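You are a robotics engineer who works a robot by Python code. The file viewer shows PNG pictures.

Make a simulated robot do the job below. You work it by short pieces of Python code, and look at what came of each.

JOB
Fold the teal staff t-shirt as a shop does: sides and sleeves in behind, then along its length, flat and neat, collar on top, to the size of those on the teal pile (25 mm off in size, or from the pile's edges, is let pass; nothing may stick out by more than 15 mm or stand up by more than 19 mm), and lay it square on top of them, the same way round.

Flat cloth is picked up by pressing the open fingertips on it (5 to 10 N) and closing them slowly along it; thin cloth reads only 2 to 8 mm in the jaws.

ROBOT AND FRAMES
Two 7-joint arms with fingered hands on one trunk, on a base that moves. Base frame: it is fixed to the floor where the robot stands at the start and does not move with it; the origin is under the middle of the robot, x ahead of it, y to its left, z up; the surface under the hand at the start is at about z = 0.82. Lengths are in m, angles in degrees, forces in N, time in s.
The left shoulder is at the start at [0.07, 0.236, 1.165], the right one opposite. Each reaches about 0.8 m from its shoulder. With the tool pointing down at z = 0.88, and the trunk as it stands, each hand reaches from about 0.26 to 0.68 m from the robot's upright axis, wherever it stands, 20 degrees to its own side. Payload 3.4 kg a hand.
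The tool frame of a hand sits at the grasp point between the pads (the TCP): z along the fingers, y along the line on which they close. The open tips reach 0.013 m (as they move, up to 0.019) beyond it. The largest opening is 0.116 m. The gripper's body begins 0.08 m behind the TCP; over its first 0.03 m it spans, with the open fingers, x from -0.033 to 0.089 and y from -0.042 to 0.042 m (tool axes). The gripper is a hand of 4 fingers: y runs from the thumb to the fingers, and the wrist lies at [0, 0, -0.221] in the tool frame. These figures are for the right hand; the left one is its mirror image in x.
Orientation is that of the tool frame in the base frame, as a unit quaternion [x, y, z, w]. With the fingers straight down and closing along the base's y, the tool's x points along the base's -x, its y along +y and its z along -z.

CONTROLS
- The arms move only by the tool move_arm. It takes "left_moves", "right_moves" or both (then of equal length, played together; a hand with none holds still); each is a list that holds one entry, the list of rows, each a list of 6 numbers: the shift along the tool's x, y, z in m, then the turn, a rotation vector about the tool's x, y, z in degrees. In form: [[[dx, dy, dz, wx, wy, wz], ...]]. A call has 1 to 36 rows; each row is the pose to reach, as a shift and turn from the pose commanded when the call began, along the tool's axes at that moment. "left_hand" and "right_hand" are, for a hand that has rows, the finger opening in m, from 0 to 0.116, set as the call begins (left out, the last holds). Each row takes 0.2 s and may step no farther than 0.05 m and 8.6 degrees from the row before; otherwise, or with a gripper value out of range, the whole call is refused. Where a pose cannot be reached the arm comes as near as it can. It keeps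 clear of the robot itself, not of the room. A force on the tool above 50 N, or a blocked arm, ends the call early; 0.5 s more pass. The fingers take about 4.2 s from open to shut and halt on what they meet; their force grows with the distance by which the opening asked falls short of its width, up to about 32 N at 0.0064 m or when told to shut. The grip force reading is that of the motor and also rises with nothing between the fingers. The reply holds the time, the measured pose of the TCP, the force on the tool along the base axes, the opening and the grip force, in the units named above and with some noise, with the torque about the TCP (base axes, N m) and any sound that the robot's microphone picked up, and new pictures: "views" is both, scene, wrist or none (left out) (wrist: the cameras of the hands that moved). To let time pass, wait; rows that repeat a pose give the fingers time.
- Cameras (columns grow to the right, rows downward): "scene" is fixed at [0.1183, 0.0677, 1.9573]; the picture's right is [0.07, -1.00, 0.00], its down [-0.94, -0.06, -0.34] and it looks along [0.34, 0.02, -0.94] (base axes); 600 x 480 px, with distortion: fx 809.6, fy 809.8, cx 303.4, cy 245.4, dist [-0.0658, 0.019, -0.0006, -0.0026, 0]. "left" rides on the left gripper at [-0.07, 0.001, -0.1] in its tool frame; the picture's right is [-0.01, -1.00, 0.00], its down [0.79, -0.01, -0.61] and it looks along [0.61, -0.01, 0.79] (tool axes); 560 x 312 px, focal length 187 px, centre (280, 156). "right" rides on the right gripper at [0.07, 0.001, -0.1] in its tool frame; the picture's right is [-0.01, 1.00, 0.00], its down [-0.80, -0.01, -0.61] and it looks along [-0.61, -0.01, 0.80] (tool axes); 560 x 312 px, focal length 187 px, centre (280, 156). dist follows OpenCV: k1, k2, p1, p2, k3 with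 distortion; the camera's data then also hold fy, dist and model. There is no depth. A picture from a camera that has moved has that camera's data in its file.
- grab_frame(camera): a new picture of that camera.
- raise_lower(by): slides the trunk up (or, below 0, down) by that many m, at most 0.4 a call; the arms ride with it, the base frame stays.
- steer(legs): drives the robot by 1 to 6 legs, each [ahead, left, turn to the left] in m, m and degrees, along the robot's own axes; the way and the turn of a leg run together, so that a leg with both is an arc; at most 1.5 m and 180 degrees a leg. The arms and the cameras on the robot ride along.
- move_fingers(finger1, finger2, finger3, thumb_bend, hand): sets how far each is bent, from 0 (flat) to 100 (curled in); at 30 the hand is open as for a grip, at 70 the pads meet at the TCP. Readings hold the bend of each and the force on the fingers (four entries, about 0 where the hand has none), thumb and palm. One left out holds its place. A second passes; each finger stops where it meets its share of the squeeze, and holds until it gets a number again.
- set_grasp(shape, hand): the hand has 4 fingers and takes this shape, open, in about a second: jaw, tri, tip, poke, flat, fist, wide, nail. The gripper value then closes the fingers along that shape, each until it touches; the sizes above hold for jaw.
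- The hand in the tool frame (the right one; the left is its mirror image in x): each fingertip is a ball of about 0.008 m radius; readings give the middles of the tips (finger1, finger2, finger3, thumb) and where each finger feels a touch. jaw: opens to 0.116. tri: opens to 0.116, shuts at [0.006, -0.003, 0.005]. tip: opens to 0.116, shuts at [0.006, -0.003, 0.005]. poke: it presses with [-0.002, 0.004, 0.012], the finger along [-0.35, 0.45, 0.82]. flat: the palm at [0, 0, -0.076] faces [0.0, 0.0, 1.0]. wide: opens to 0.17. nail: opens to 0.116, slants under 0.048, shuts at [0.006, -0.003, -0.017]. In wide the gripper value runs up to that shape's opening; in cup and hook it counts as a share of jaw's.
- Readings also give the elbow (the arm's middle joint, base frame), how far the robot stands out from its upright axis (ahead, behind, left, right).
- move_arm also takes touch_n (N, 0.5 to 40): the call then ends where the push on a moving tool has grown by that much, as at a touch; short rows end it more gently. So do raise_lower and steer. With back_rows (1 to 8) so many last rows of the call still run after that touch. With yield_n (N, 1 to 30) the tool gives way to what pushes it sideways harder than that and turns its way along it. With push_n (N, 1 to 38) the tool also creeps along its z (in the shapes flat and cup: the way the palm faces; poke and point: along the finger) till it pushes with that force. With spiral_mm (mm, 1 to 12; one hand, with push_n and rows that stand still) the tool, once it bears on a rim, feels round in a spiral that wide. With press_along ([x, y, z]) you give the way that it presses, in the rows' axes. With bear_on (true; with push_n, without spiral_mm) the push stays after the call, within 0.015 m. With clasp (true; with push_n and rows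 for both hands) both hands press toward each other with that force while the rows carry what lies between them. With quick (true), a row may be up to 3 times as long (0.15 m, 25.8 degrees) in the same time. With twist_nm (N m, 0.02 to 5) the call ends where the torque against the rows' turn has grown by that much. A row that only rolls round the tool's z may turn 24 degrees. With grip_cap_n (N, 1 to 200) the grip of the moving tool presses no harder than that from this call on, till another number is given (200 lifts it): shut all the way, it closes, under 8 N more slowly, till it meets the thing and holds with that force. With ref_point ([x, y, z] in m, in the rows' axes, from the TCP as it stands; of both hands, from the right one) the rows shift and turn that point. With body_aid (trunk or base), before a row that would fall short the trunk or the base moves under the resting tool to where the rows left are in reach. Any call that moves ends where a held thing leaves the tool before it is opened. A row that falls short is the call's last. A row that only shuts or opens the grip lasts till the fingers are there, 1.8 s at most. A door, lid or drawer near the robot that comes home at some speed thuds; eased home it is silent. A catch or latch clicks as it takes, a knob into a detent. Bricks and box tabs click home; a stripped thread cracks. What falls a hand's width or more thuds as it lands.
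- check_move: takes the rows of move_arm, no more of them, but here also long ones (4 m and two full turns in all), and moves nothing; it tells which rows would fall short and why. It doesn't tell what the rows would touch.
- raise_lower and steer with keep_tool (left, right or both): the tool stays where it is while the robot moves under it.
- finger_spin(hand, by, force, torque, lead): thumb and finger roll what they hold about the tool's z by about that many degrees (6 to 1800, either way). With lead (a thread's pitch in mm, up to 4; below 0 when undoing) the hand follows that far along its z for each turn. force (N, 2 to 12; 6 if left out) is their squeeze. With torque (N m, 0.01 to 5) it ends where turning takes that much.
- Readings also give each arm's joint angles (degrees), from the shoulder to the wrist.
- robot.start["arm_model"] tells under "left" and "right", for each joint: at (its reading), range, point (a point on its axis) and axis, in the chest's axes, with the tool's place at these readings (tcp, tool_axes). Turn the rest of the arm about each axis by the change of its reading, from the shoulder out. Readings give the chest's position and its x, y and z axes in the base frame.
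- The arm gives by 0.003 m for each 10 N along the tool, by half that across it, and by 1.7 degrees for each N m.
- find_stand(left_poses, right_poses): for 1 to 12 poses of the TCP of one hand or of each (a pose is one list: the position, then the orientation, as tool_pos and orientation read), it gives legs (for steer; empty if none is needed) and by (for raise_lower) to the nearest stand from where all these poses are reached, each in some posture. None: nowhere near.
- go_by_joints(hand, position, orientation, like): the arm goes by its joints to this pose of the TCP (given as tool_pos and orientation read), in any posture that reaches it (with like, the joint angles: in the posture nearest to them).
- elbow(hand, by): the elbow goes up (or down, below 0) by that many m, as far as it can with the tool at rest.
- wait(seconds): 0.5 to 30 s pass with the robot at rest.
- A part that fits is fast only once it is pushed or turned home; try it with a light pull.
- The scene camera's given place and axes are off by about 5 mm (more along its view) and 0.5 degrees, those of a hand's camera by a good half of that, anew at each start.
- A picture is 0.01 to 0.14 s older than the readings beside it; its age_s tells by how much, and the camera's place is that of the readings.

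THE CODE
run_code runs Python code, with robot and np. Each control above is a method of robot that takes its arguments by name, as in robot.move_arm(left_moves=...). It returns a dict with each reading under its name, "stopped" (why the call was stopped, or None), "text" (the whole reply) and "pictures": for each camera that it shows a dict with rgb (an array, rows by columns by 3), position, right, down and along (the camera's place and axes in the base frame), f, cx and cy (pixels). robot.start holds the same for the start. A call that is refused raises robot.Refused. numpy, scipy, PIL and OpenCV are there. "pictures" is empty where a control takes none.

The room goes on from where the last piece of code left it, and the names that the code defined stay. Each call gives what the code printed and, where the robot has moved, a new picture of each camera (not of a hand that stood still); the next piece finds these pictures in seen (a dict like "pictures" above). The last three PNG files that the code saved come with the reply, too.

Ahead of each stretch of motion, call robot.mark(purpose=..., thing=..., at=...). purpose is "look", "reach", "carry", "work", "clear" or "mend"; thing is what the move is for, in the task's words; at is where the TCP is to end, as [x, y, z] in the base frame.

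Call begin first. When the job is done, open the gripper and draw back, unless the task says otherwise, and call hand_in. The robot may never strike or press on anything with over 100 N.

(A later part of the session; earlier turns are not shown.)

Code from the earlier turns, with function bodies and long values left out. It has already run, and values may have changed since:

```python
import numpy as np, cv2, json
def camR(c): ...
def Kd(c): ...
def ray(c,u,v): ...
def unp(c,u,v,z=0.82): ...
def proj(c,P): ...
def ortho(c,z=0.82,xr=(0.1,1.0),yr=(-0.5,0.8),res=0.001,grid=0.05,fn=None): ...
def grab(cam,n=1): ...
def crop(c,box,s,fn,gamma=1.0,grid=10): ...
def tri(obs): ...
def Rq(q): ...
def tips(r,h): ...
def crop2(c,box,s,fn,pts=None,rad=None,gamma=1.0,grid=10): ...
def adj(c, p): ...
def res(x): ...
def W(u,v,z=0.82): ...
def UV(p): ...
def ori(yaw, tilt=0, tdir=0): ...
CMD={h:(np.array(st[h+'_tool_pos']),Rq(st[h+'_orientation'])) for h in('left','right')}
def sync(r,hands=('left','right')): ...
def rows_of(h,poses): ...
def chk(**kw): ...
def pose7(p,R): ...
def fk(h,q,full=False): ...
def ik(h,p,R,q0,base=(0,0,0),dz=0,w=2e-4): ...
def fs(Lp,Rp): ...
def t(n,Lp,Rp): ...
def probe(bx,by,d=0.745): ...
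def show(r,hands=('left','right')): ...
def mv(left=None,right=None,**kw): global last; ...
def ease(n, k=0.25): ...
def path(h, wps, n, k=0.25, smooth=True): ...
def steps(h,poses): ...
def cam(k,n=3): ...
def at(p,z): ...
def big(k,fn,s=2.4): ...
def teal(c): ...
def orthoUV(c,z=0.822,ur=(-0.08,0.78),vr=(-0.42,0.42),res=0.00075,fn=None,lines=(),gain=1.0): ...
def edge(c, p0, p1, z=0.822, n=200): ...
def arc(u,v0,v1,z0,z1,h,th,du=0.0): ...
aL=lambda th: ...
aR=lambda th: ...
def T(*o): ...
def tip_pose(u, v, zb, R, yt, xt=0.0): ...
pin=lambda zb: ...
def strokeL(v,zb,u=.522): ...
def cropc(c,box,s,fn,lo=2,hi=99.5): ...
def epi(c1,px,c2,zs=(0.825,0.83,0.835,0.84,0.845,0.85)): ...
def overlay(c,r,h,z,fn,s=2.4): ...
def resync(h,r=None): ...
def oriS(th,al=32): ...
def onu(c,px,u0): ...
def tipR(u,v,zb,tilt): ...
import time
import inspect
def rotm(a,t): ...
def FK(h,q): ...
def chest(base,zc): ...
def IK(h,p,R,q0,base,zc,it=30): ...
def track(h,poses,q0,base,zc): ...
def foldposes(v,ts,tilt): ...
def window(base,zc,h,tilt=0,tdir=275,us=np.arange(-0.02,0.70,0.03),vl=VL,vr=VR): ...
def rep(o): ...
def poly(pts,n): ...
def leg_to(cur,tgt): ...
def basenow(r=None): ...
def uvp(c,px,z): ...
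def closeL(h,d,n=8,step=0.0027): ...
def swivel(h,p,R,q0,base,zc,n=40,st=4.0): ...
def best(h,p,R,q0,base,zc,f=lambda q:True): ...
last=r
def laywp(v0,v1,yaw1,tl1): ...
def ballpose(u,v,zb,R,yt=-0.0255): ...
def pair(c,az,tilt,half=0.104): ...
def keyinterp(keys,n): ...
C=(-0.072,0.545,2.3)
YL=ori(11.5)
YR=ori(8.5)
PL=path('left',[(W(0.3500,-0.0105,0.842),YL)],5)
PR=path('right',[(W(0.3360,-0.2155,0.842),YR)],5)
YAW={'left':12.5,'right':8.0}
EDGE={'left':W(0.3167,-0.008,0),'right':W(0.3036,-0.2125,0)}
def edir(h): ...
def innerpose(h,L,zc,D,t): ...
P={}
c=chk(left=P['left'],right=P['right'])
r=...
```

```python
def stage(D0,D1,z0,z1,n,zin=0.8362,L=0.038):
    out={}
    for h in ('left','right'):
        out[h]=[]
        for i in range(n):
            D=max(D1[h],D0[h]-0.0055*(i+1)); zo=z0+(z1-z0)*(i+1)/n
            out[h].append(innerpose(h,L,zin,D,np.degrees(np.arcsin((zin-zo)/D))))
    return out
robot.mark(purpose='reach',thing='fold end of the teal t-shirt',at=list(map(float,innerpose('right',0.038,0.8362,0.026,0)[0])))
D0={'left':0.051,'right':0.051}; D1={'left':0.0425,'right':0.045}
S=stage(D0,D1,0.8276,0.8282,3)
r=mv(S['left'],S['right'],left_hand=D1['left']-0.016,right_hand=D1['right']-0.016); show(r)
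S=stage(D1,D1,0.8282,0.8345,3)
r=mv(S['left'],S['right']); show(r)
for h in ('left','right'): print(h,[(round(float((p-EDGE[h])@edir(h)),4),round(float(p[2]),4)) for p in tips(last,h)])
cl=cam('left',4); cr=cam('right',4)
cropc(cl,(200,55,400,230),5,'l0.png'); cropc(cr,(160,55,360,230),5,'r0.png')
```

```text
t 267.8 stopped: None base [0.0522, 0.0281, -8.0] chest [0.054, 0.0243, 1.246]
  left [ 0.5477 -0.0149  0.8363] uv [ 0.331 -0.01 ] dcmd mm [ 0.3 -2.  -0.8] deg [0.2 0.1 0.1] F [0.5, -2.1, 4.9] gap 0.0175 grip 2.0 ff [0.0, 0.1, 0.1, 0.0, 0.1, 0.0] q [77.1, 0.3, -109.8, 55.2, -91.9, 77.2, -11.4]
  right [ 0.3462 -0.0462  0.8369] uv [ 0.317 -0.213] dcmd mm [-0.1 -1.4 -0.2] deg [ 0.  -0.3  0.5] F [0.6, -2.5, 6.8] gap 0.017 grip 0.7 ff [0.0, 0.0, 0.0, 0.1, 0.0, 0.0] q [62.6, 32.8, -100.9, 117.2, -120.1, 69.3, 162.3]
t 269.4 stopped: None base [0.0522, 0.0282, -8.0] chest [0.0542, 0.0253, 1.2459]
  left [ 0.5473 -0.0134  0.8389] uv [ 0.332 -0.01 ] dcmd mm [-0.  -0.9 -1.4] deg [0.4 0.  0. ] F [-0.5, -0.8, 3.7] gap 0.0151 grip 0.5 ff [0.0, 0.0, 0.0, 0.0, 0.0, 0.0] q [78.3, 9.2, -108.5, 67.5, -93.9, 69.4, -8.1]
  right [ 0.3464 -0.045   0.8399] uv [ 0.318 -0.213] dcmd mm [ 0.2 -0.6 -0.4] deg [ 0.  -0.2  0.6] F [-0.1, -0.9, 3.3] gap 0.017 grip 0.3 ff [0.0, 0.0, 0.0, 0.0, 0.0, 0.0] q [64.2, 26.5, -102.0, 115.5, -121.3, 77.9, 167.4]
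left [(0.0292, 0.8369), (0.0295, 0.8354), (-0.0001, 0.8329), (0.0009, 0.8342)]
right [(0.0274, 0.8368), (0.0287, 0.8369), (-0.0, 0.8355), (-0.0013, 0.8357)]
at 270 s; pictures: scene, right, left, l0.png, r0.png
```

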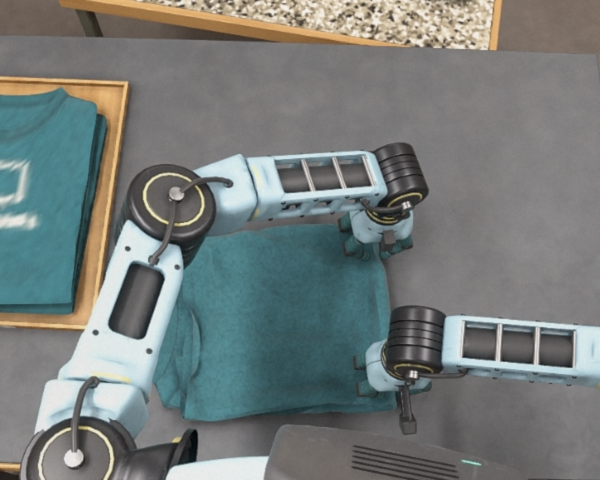

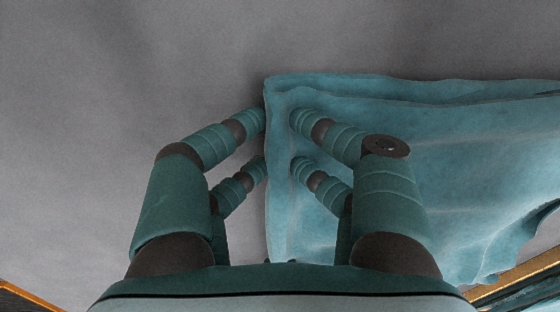

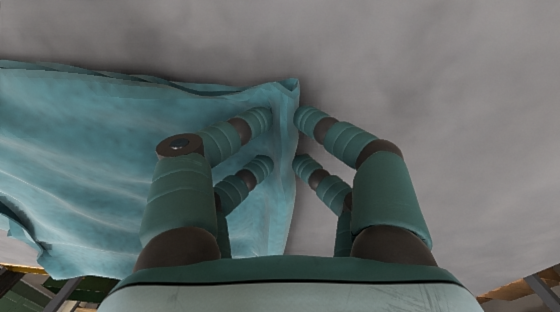

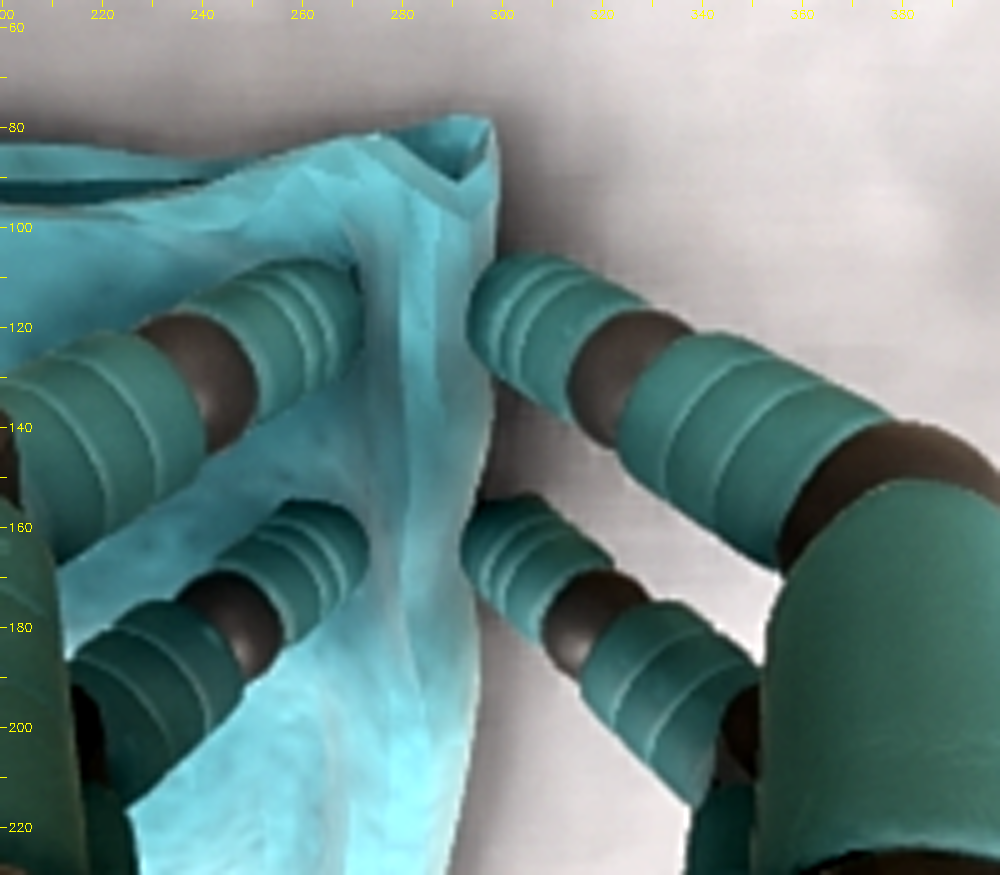

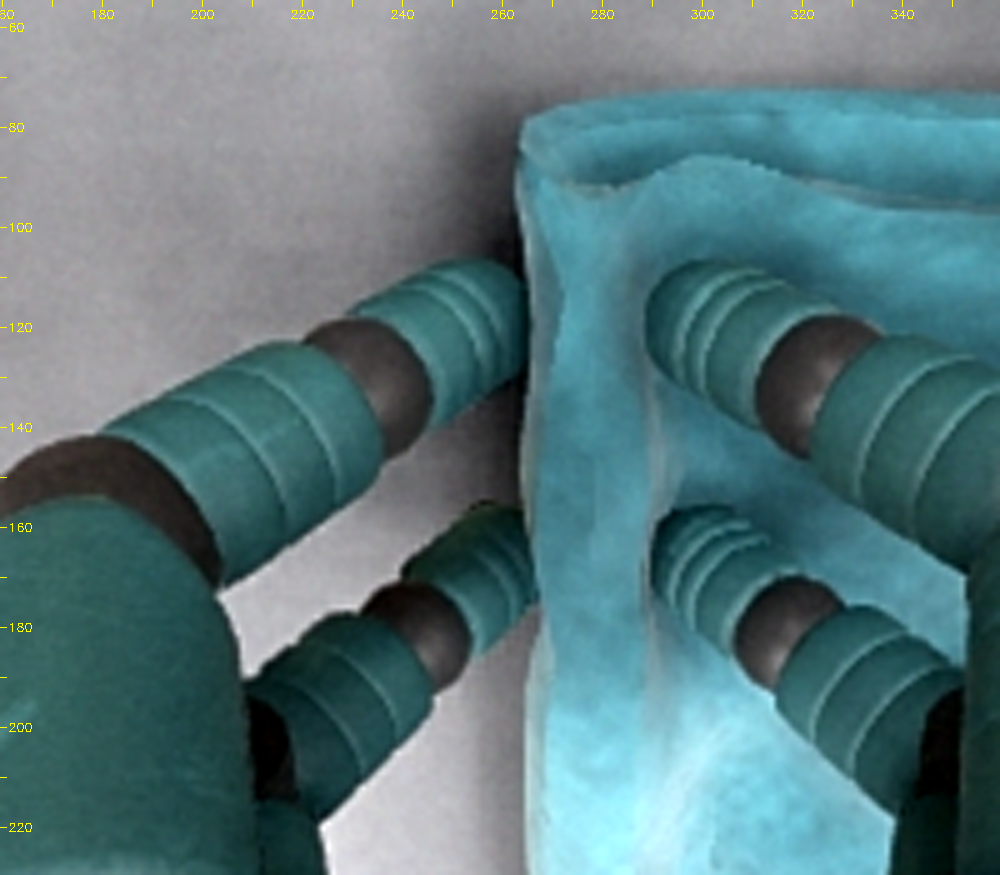

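```python
r=mv([CMD['left']]*4,[CMD['right']]*4,left_hand=0,right_hand=0); show(r)
print(r['left_fingertips'],r['right_fingertips'])
resync('left'); resync('right')
PL=path('left',[(CMD['left'][0]+edir('left')*0.012+[0,0,0.06],ori(12.5))],7); PR=path('right',[(CMD['right'][0]+edir('left')*0.012+[0,0,0.06],ori(11.5))],7)
c=chk(left=PL,right=PR)
robot.mark(purpose='carry',thing='folded teal t-shirt to the teal pile',at=[0.43,0.445,0.88])
r=mv(PL,PR); show(r)
print(r['left_fingertips'],r['right_fingertips'])
cl=cam('left',4); cr=cam('right',4)
big('left','l0.png'); big('right','r0.png')
```

```text
t 271.4 stopped: None base [0.0522, 0.0282, -8.0] chest [0.054, 0.026, 1.2459]
  left [ 0.5472 -0.0122  0.8396] uv [ 0.333 -0.01 ] dcmd mm [-0.1  0.3 -0.7] deg [0.4 0.  0. ] F [-0.5, 1.3, 5.2] gap 0.013 grip 32.0 ff [0.0, 0.0, 0.0, 0.1, 0.1, 0.0] q [78.4, 9.4, -108.5, 67.8, -93.9, 69.5, -8.1]
  right [ 0.3466 -0.044   0.8399] uv [ 0.319 -0.213] dcmd mm [ 0.4  0.4 -0.4] deg [ 0.  -0.2  0.6] F [0.3, -0.5, 2.6] gap 0.0132 grip 32.6 ff [0.0, 0.0, 0.0, 0.0, 0.0, 0.0] q [64.2, 26.4, -102.0, 115.4, -121.2, 77.9, 167.3]
[[-0.0184, 0.009, 0.0022], [0.0189, 0.0088, 0.0015], [0.0192, -0.0101, 0.0017], [-0.02, -0.0093, 0.0023]] [[0.019, 0.0078, 0.0014], [-0.0184, 0.0092, 0.0021], [-0.0188, -0.0095, 0.0018], [0.0192, -0.0101, 0.0031]]
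every row is in reach
left fingertips at the last pose, as now bent (base frame): [[0.561, 0.012, 0.896], [0.524, 0.004, 0.896], [0.529, -0.014, 0.896], [0.565, -0.005, 0.896]]
right fingertips at the last pose, as now bent (base frame): [[0.324, -0.028, 0.896], [0.361, -0.019, 0.897], [0.364, -0.037, 0.897], [0.327, -0.045, 0.896]]
t 273.2 stopped: None base [0.0522, 0.0282, -8.0] chest [0.0554, 0.0259, 1.2466]
  left [ 5.452e-01 -2.000e-04  8.974e-01] uv [ 0.346 -0.011] dcmd mm [ 0.6  0.3 -2.2] deg [-0.   0.1  0. ] F [-0.8, 0.0, -0.7] gap 0.013 grip 32.2 ff [0.0, 0.1, 0.0, 0.0, 0.1, 0.0] q [84.7, 17.5, -105.6, 80.5, -92.3, 72.2, -5.1]
  right [ 0.3441 -0.0321  0.899 ] uv [ 0.331 -0.214] dcmd mm [ 0.1  0.2 -0.9] deg [-0.1  0.1  0.5] F [0.3, -0.3, -1.0] gap 0.0132 grip 31.6 ff [0.0, 0.0, 0.0, 0.0, 0.1, 0.1] q [70.2, 23.1, -97.9, 120.0, -113.8, 86.2, 168.7]
[[-0.0184, 0.009, 0.0022], [0.0189, 0.0088, 0.0015], [0.0192, -0.0101, 0.0017], [-0.02, -0.0093, 0.0023]] [[0.019, 0.0078, 0.0014], [-0.0193, 0.0071, 0.0017], [-0.0188, -0.0095, 0.0018], [0.0192, -0.0101, 0.0031]]
at 274 s; pictures: scene, right, left, l0.png, r0.png
```

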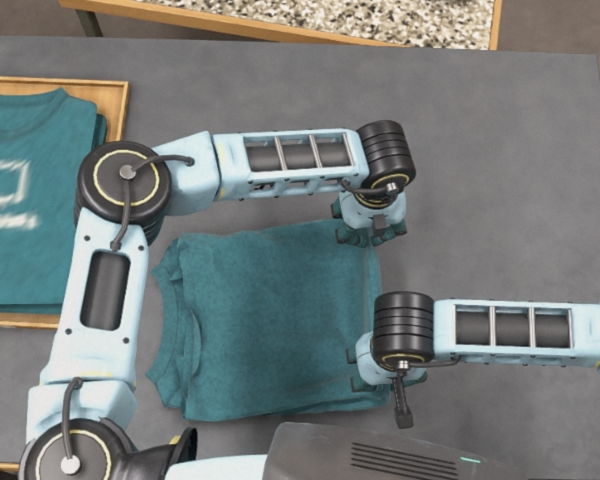

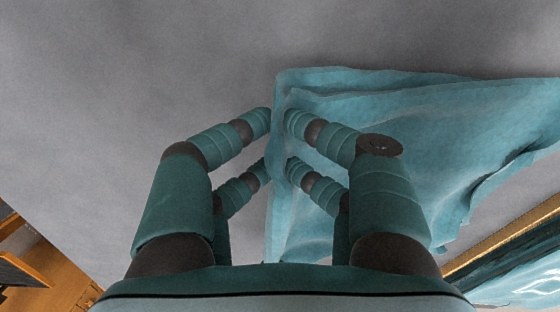

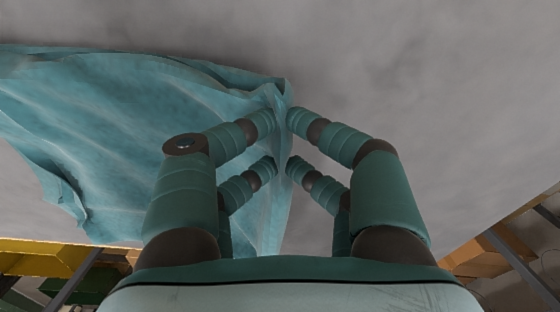

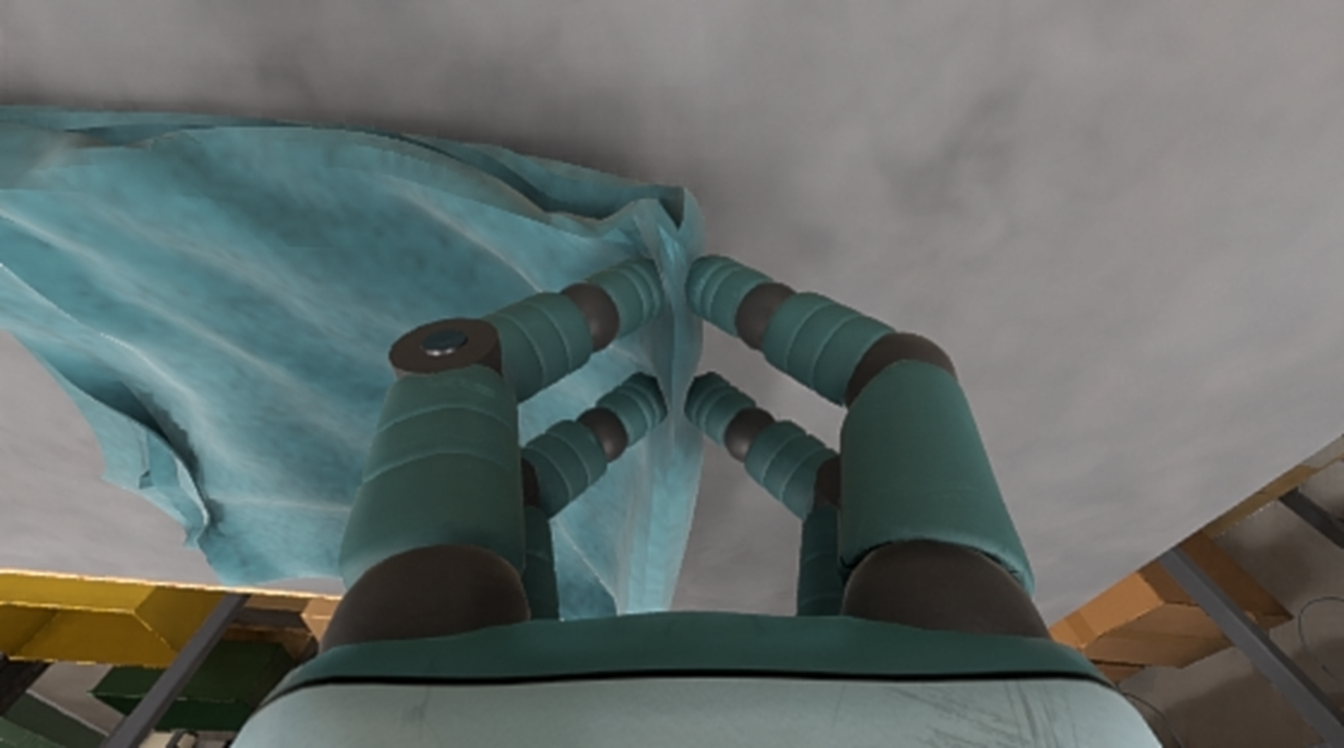

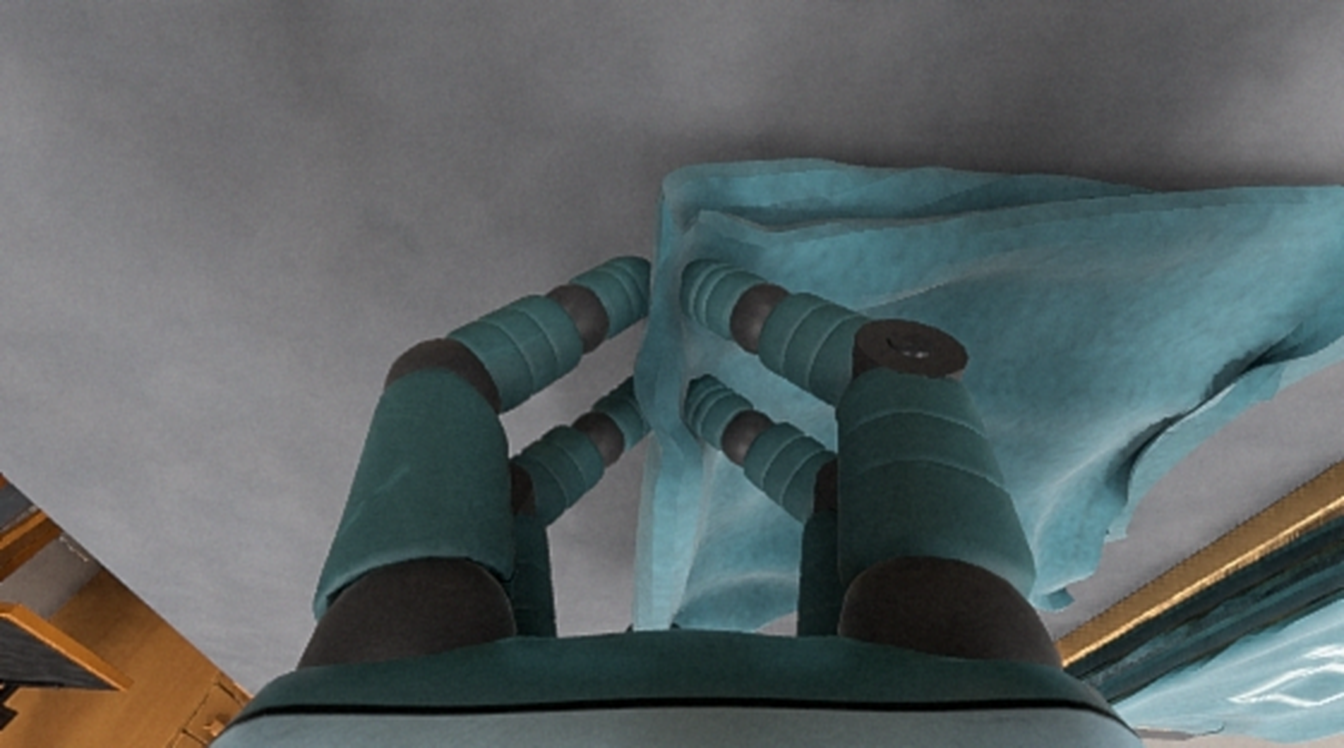

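```python
cL,cR=CMD['left'][0],CMD['right'][0]; c0=(cL+cR)/2; az0=np.degrees(np.arctan2(*(cL-cR)[[1,0]])); hf0=np.linalg.norm((cL-cR)[:2])/2; print(c0,az0,hf0)
keys=[(c0,az0,0),(c0+[0.0,0.03,0.11],12,2),(c0+[0.012,0.045,0.22],20,8),((0.49,0.02,1.215),38,20),((0.55,-0.015,1.275),63,34),((0.585,-0.046,1.30),82,45)]
S=keyinterp(keys,30); PL=[];PR=[]
for i,s in enumerate(S):
    w=min(1,i/14); l,rr=pair(s[:3],s[3],s[4],hf0+0.001*w)
    dl=(12.5-az0)*(1-w); dr=(11.5-az0)*(1-w)+4*np.sin(np.pi*min(1,i/20))
    PL.append((l[0],ori(s[3]+dl,s[4],s[3]-90))); PR.append((rr[0],ori(s[3]+dr,s[4],s[3]-90)))
print(steps('left',PL),steps('right',PR))
c=chk(left=PL,right=PR)
if 'every row is in reach' in c['text']:
    r=mv(PL,PR); show(r)
    big('left','l0.png'); big('right','r0.png'); big('scene','s0.png',2)
```

```text
[ 0.44430272 -0.01638445  0.89975   ] 9.007824181583583 0.10155244950270774
(np.float64(0.025), np.float64(6.0)) (np.float64(0.027), np.float64(6.0))
every row is in reach
left fingertips at the last pose, as now bent (base frame): [[0.597, 0.076, 1.29], [0.592, 0.038, 1.29], [0.605, 0.036, 1.304], [0.609, 0.074, 1.303]]
right fingertips at the last pose, as now bent (base frame): [[0.564, -0.163, 1.292], [0.569, -0.126, 1.292], [0.581, -0.127, 1.304], [0.577, -0.165, 1.304]]
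t 280.6 stopped: None base [0.0522, 0.0282, -8.0] chest [0.0552, 0.0258, 1.2454]
  left [0.5992 0.0562 1.2981] uv [0.397 0.047] dcmd mm [-0.1  0.6 -1.9] deg [-0.1  0.2  0.2] F [-1.8, -1.1, 2.0] gap 0.0124 grip 31.9 ff [0.0, 0.0, 0.1, 0.1, 0.1, 0.0] q [124.4, 37.4, -89.9, 105.9, -99.9, 86.5, 69.2]
  right [ 0.5707 -0.145   1.299 ] uv [0.199 0.002] dcmd mm [-0.   2.6 -1. ] deg [-0.2  0.1  0.3] F [-0.4, 3.0, 0.0] gap 0.013 grip 32.2 ff [0.1, 0.1, 0.0, 0.0, 0.1, 0.0] q [128.8, 34.9, -94.8, 104.6, -97.1, 82.8, 69.7]
at 281 s; pictures: scene, right, left, l0.png, r0.png, s0.png
```

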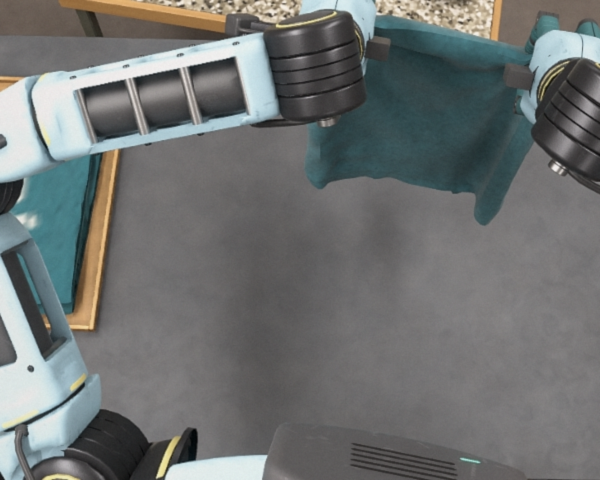

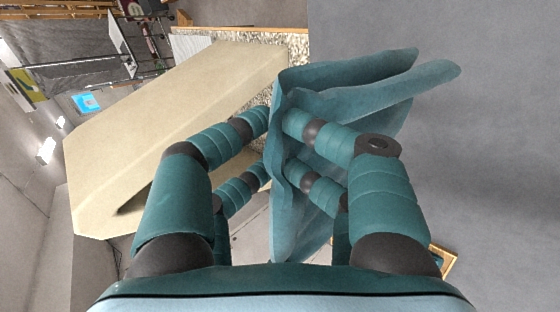

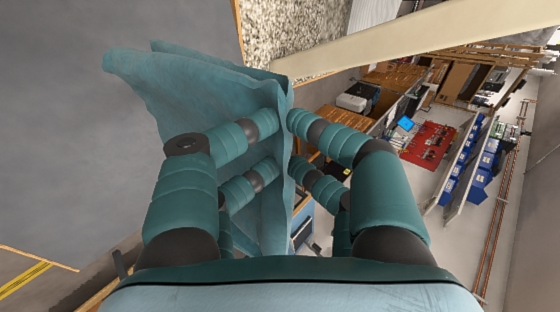

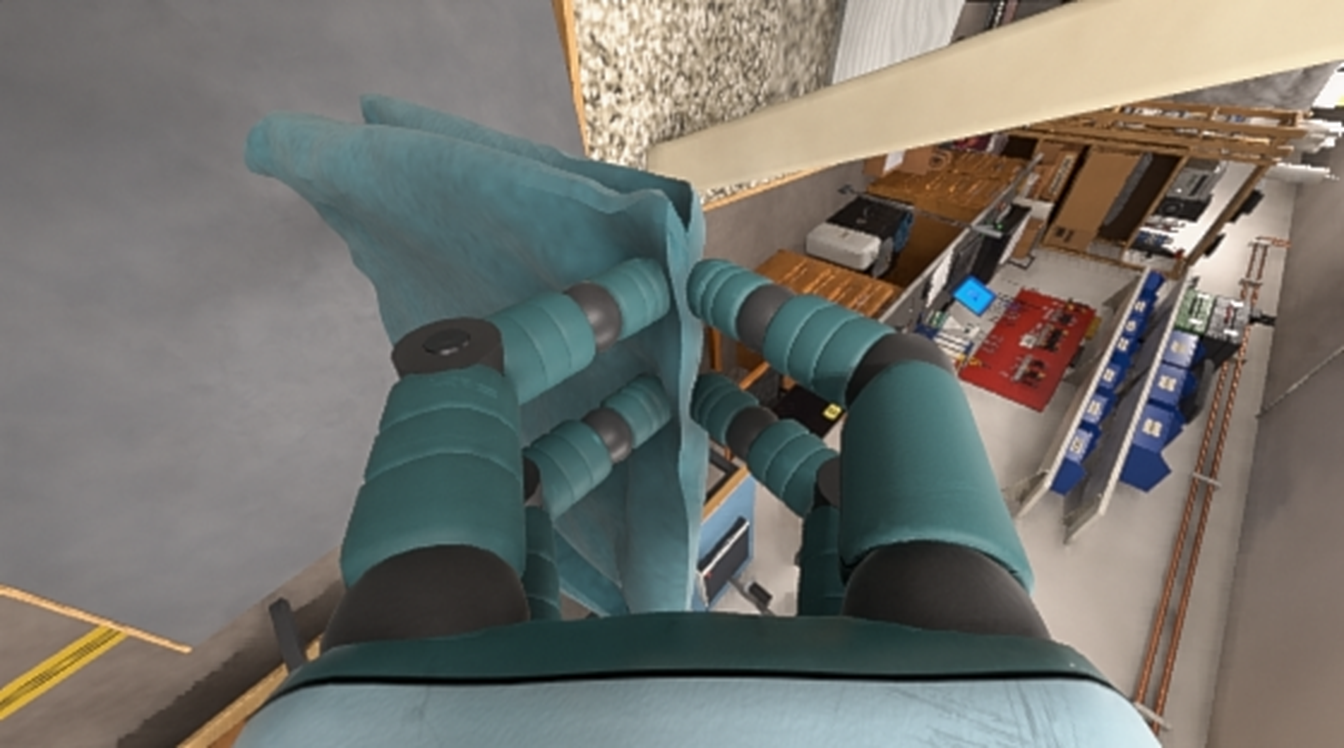

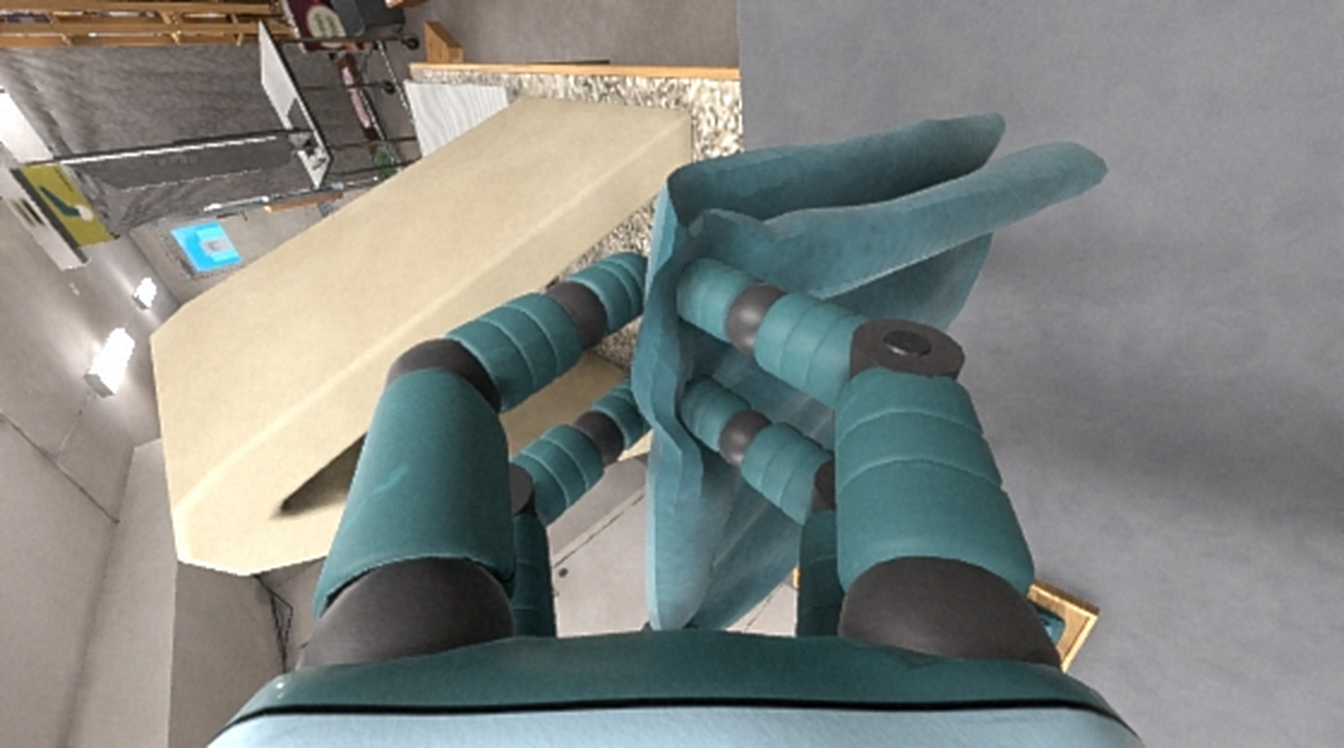

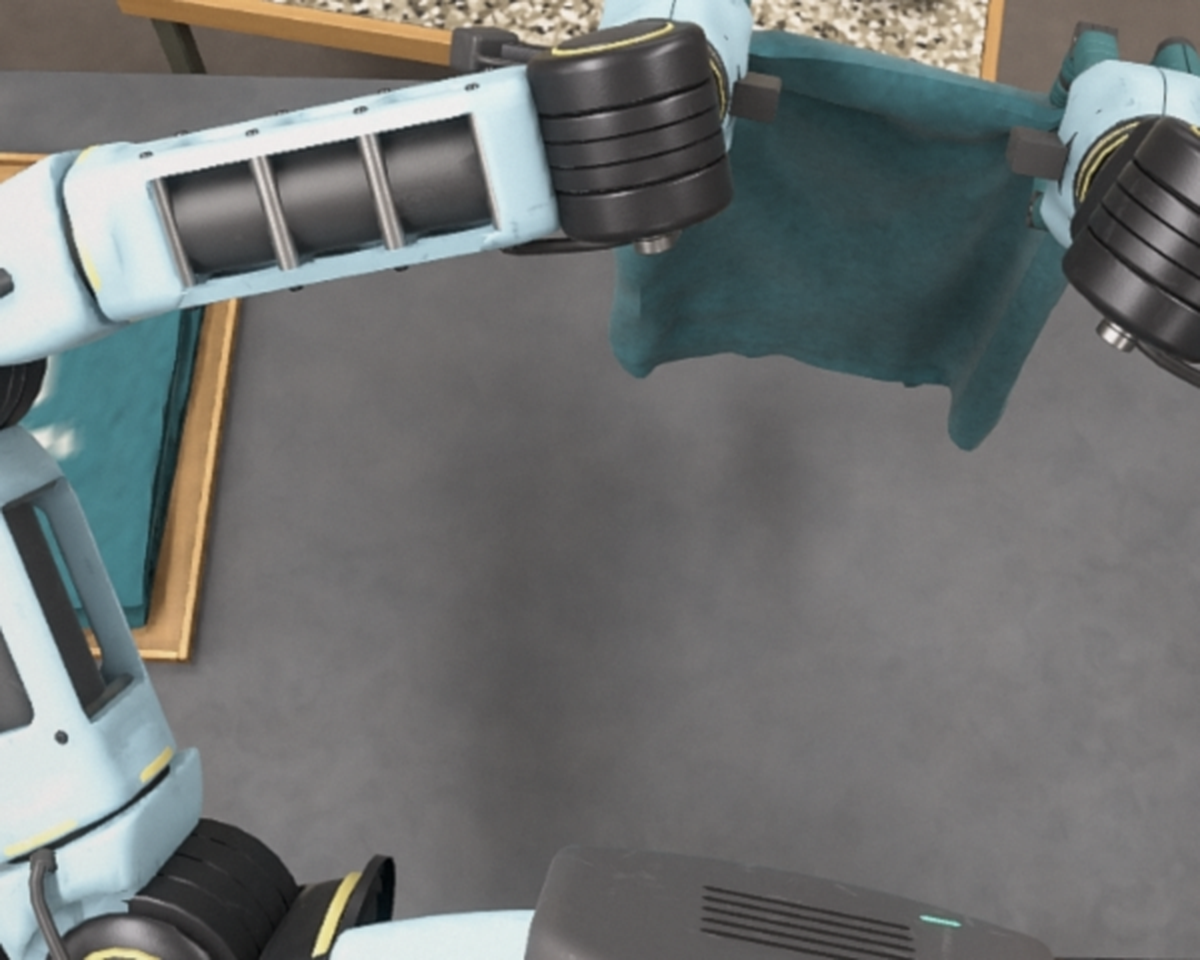

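```python
cs=cam('scene',8); cl=cam('left',6); cr=cam('right',6)
cropc(cs,(290,0,560,240),4,'s0.png')
cropc(cl,(90,25,310,200),5,'l0.png'); cropc(cr,(255,30,475,200),5,'r0.png')
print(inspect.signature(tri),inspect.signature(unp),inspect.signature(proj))
show(last)
```

```text
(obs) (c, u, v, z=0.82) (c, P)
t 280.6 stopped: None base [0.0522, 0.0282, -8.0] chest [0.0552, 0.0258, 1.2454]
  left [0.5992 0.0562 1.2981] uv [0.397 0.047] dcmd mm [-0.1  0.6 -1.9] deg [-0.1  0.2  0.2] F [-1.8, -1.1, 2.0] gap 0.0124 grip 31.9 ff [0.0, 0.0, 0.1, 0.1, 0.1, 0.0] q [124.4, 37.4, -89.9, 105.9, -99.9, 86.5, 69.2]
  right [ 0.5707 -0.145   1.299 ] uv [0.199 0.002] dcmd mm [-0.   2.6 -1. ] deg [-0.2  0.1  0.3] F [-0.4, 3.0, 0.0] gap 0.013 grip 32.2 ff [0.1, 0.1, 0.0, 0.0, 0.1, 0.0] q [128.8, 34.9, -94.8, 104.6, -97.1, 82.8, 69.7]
at 281 s; pictures: s0.png, l0.png, r0.png
```

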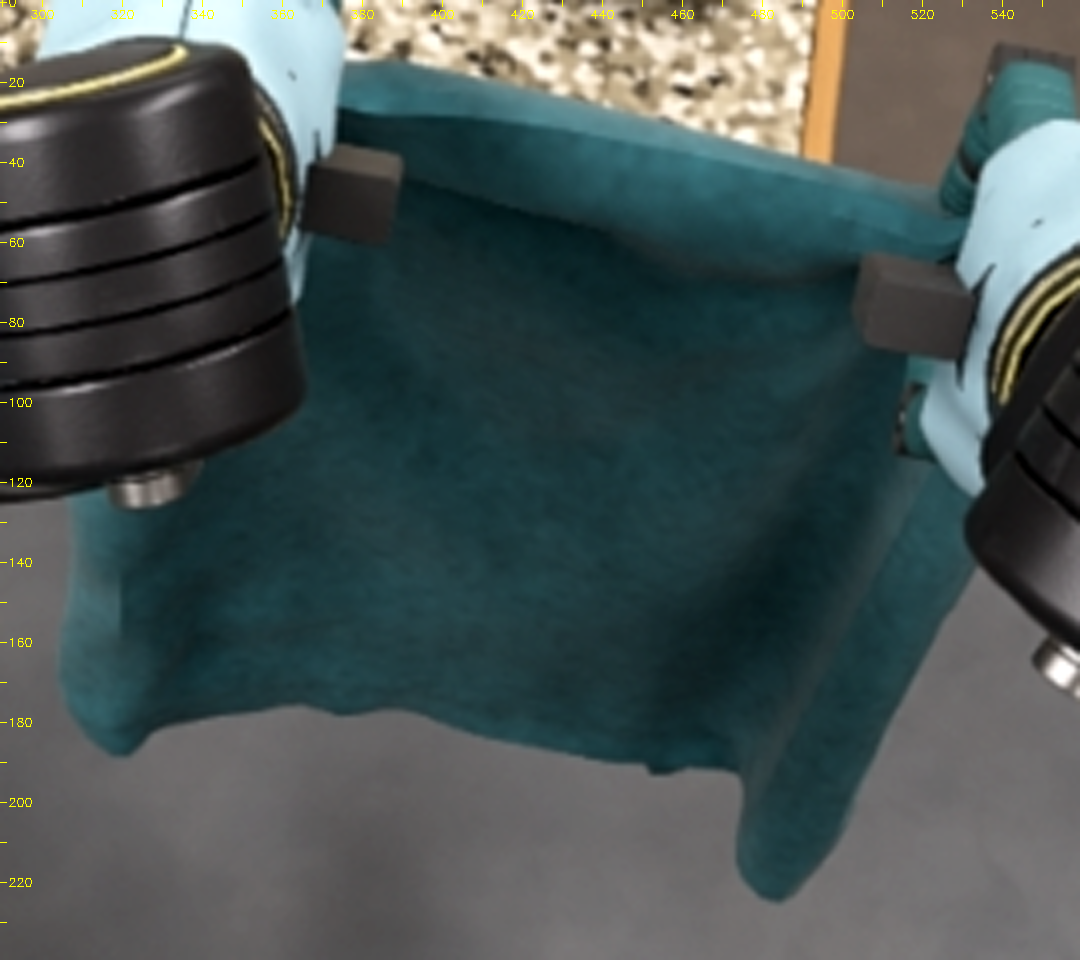

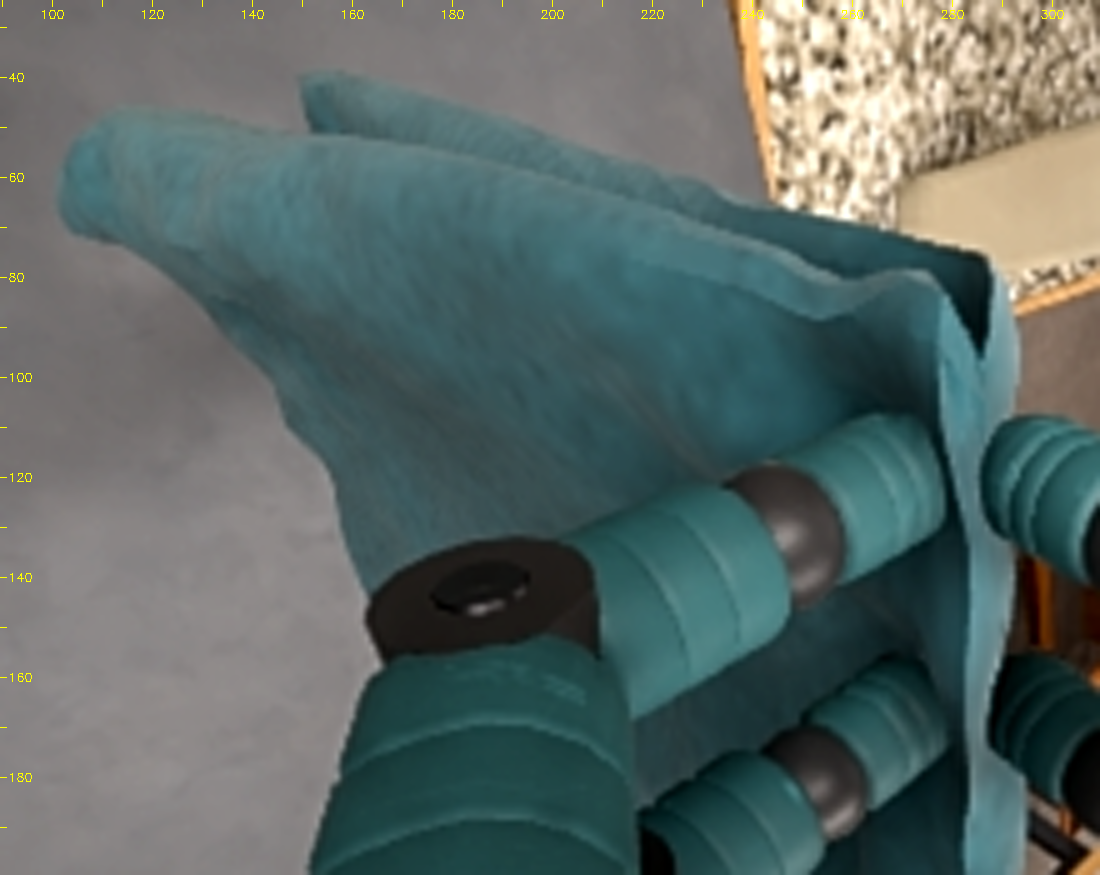

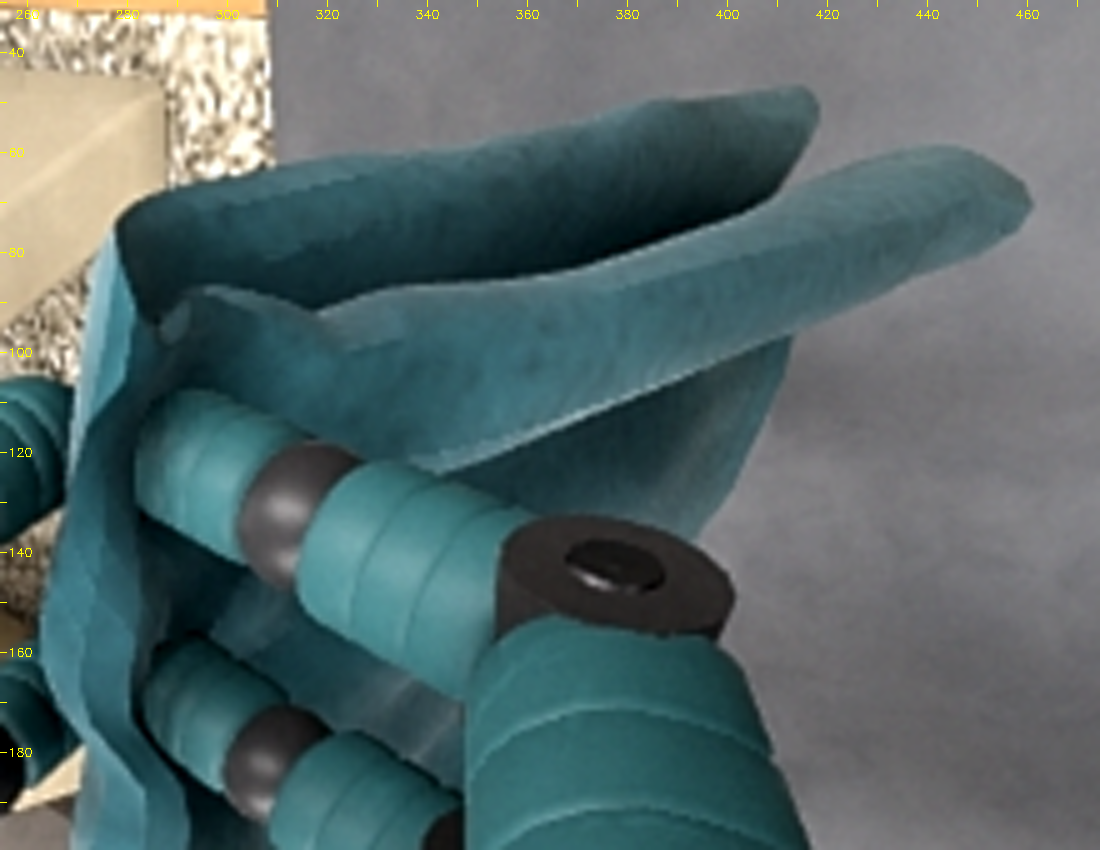

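```python
def ray(c,px):
    a=unp(c,px[0],px[1],0.9); b=unp(c,px[0],px[1],0.5); a=np.array([a[0],a[1],0.9]); b=np.array([b[0],b[1],0.5]); d=(b-a)/np.linalg.norm(b-a); return a,d
def TT(*o):
    M=np.zeros((3,3)); v=np.zeros(3); rs=[ray(c,px) for c,px in o]
    for a,d in rs: Q=np.eye(3)-np.outer(d,d); M+=Q; v+=Q@a
    p=np.linalg.solve(M,v); res_=max(np.linalg.norm(np.cross(p-a,d)) for a,d in rs)
    return p,res_
def hangframe():
    a,b=np.array(last['left_tool_pos']),np.array(last['right_tool_pos']); c=(a+b)/2; l=(a-b); l[2]=0; l/=np.linalg.norm(l); f=np.array([l[1],-l[0],0]); return c,f,l
hc,hf,hl=hangframe()
def HP(p): p=np.array(p,float); return np.round([(p-hc)@hf,(p-hc)@hl,p[2]-hc[2]],3)
for o in (((cs,(484,225)),(cr,(461,71))),((cs,(319,188.5)),(cl,(101.5,65))),((cs,(365,176)),(cl,(146,106))),((cs,(375,178)),(cl,(155,118)))):
    p,e=TT(*o); print(HP(p),round(e,4))
def at_z(c,px,z): a,d=ray(c,px); return a+d*(z-a[2])/d[2]
zb=hc[2]-0.30
print('hem (scene)',[list(HP(at_z(cs,px,zb))[:2]) for px in [(305,172),(319,188),(330,181),(365,176),(390,177),(420,186),(452,191),(474,193),(474,215),(484,225),(497,213)]])
print('hem (right)',[list(HP(at_z(cr,px,zb))[:2]) for px in [(445,59),(461,70),(455,77),(413,97),(408,112),(395,135)]])
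print('hem (left)',[list(HP(at_z(cl,px,zb))[:2]) for px in [(113,47),(101.5,62),(106,71),(130,84),(146,106),(162,142)]])
zb=hc[2]-0.32
print('shoulder R',[list(HP(at_z(cr,px,zb))[:2]) for px in [(415,47),(419,52),(410,68)]]); print('shoulder L',[list(HP(at_z(cl,px,zb))[:2]) for px in [(150,40),(155,39),(152,51)]])
```

```text
Traceback (most recent call last):
  File "code113", line 13, in <module>
    p,e=TT(*o); print(HP(p),round(e,4))
        ~~^^^^
  File "code113", line 4, in TT
    M=np.zeros((3,3)); v=np.zeros(3); rs=[ray(c,px) for c,px in o]
                                          ~~~^^^^^^
  File "code113", line 2, in ray
    a=unp(c,px[0],px[1],0.9); b=unp(c,px[0],px[1],0.5); a=np.array([a[0],a[1],0.9]); b=np.array([b[0],b[1],0.5]); d=(b-a)/np.linalg.norm(b-a); return a,d
  File "code2", line 13, in unp
    r=ray(c,u,v); o=np.array(c['position'])
TypeError: ray() takes 2 positional arguments but 3 were given
at 281 s; pictures: none, as the robot has not moved
```

```python
import cv2
def ray(c,u,v):
    fx=c['f']; fy=c.get('fy',fx) or fx
    if c.get('dist') is not None:
        K=np.array([[fx,0,c['cx']],[0,fy,c['cy']],[0,0,1.]]); x_,y_=cv2.undistortPoints(np.array([[[u,v]]],float),K,np.array(c['dist'],float))[0,0]
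    else: x_,y_=(u-c['cx'])/fx,(v-c['cy'])/fy
    d=x_*np.array(c['right'])+y_*np.array(c['down'])+np.array(c['along']); return d/np.linalg.norm(d)
for c,px in ((cs,(484,225)),(cs,(20,400)),(cr,(461,71)),(cl,(101,65))): print(px,proj(c,np.array(c['position'])+0.5*ray(c,*px)))
def ray2(c,px): return np.array(c['position'],float),ray(c,*px)
def TT(*o):
    M=np.zeros((3,3)); v=np.zeros(3); rs=[ray2(c,px) for c,px in o]
    for a,d in rs: Q=np.eye(3)-np.outer(d,d); M+=Q; v+=Q@a
    p=np.linalg.solve(M,v); return p,max(np.linalg.norm(np.cross(p-a,d)) for a,d in rs)
def at_z(c,px,z): a,d=ray2(c,px); return a+d*(z-a[2])/d[2]
for o in (((cs,(484,225)),(cr,(461,71))),((cs,(319,188.5)),(cl,(101.5,65))),((cs,(365,176)),(cl,(146,106))),((cs,(375,178)),(cl,(155,118)))):
    p,e=TT(*o); print(HP(p),round(e,4))
f2=lambda c,pxs,z:[tuple(map(float,HP(at_z(c,px,z))[:2])) for px in pxs]
zb=hc[2]-0.30
print('hem (scene)',f2(cs,[(305,172),(319,188),(330,181),(365,176),(390,177),(420,186),(452,191),(474,193),(474,215),(484,225),(497,213)],zb))
print('hem (right)',f2(cr,[(445,59),(461,70),(455,77),(413,97),(408,112),(395,135)],zb))
print('hem (left)',f2(cl,[(113,47),(101.5,62),(106,71),(130,84),(146,106),(162,142)],zb))
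zb=hc[2]-0.32
print('shoulder R',f2(cr,[(415,47),(419,52),(410,68)],zb)); print('shoulder L',f2(cl,[(150,40),(155,39),(152,51)],zb))
```

```text
(484, 225) [[484. 225.]]
(20, 400) [[ 20. 400.]]
(461, 71) [[461.  71.]]
(101, 65) [[101.  65.]]
[-0.053 -0.109 -0.294] 0.0002
[-0.044  0.109 -0.307] 0.001
[-0.019  0.051 -0.287] 0.003
[-0.019  0.035 -0.278] 0.0077
hem (scene) [(-0.027, 0.131), (-0.045, 0.108), (-0.032, 0.096), (-0.015, 0.053), (-0.01, 0.02), (-0.014, -0.02), (-0.012, -0.062), (-0.008, -0.091), (-0.039, -0.095), (-0.05, -0.11), (-0.03, -0.124)]
hem (right) [(-0.029, -0.119), (-0.052, -0.109), (-0.049, -0.099), (-0.011, -0.061), (-0.013, -0.035), (-0.009, 0.012)]
hem (left) [(-0.023, 0.131), (-0.043, 0.115), (-0.043, 0.103), (-0.023, 0.082), (-0.015, 0.044), (-0.014, -0.028)]
shoulder R [(0.018, -0.128), (0.01, -0.122), (0.013, -0.098)]
shoulder L [(0.03, 0.135), (0.038, 0.136), (0.028, 0.12)]
at 281 s; pictures: none, as the robot has not moved
```

```python
def flare(pose,az,side,rho,psi):
    p,R=pose; a=np.radians(az-90); f=np.array([np.cos(a),np.sin(a),0]); sg=1 if side=='left' else -1
    return (p,rotm(np.array([0,0,1.]),np.radians(-sg*psi))@rotm(f,np.radians(sg*rho))@R)
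l,rr=pair((0.585,-0.046,1.30),82,45,hf0+0.0005)
l=flare(l,82,'left',4,6); rr=flare(rr,82,'right',8,8)
for nm,(p,R),sg in (('L',l,-1),('R',rr,1)): print(nm,'outer pair offset',np.round(HP(p+R@np.array([sg*0.019,0,0]))-HP(p),4))
PL=path('left',[l],5); PR=path('right',[rr],5)
r=mv(PL,PR); show(r)
time.sleep(1.0)
cs=cam('scene',4); cl=cam('left',4); cr=cam('right',4)
cropc(cs,(290,0,560,240),4,'s0.png')
cropc(cl,(90,15,310,200),4,'l0.png'); cropc(cr,(255,15,475,200),4,'r0.png')
```

```text
L outer pair offset [0.002 0.019 0.002]
R outer pair offset [ 0.003 -0.018  0.003]
t 282.7 stopped: None base [0.0522, 0.0282, -8.0] chest [0.0551, 0.0259, 1.2454]
  left [0.5995 0.0557 1.298 ] uv [0.397 0.048] dcmd mm [ 0.3  0.6 -2. ] deg [-0.3 -0.   0.2] F [-2.0, -1.5, 2.4] gap 0.0124 grip 32.3 ff [0.0, 0.0, 0.0, 0.1, 0.0, 0.1] q [124.0, 38.6, -89.6, 106.7, -100.0, 85.0, 62.0]
  right [ 0.5706 -0.1443  1.2994] uv [0.2   0.002] dcmd mm [-0.2  2.8 -0.6] deg [-0.2 -0.1  0.4] F [-0.1, 2.6, -0.5] gap 0.013 grip 32.1 ff [0.1, 0.1, 0.0, 0.1, 0.0, 0.0] q [128.9, 35.2, -95.0, 105.2, -97.7, 82.4, 58.8]
at 283 s; pictures: scene, right, left, s0.png, l0.png, r0.png
```

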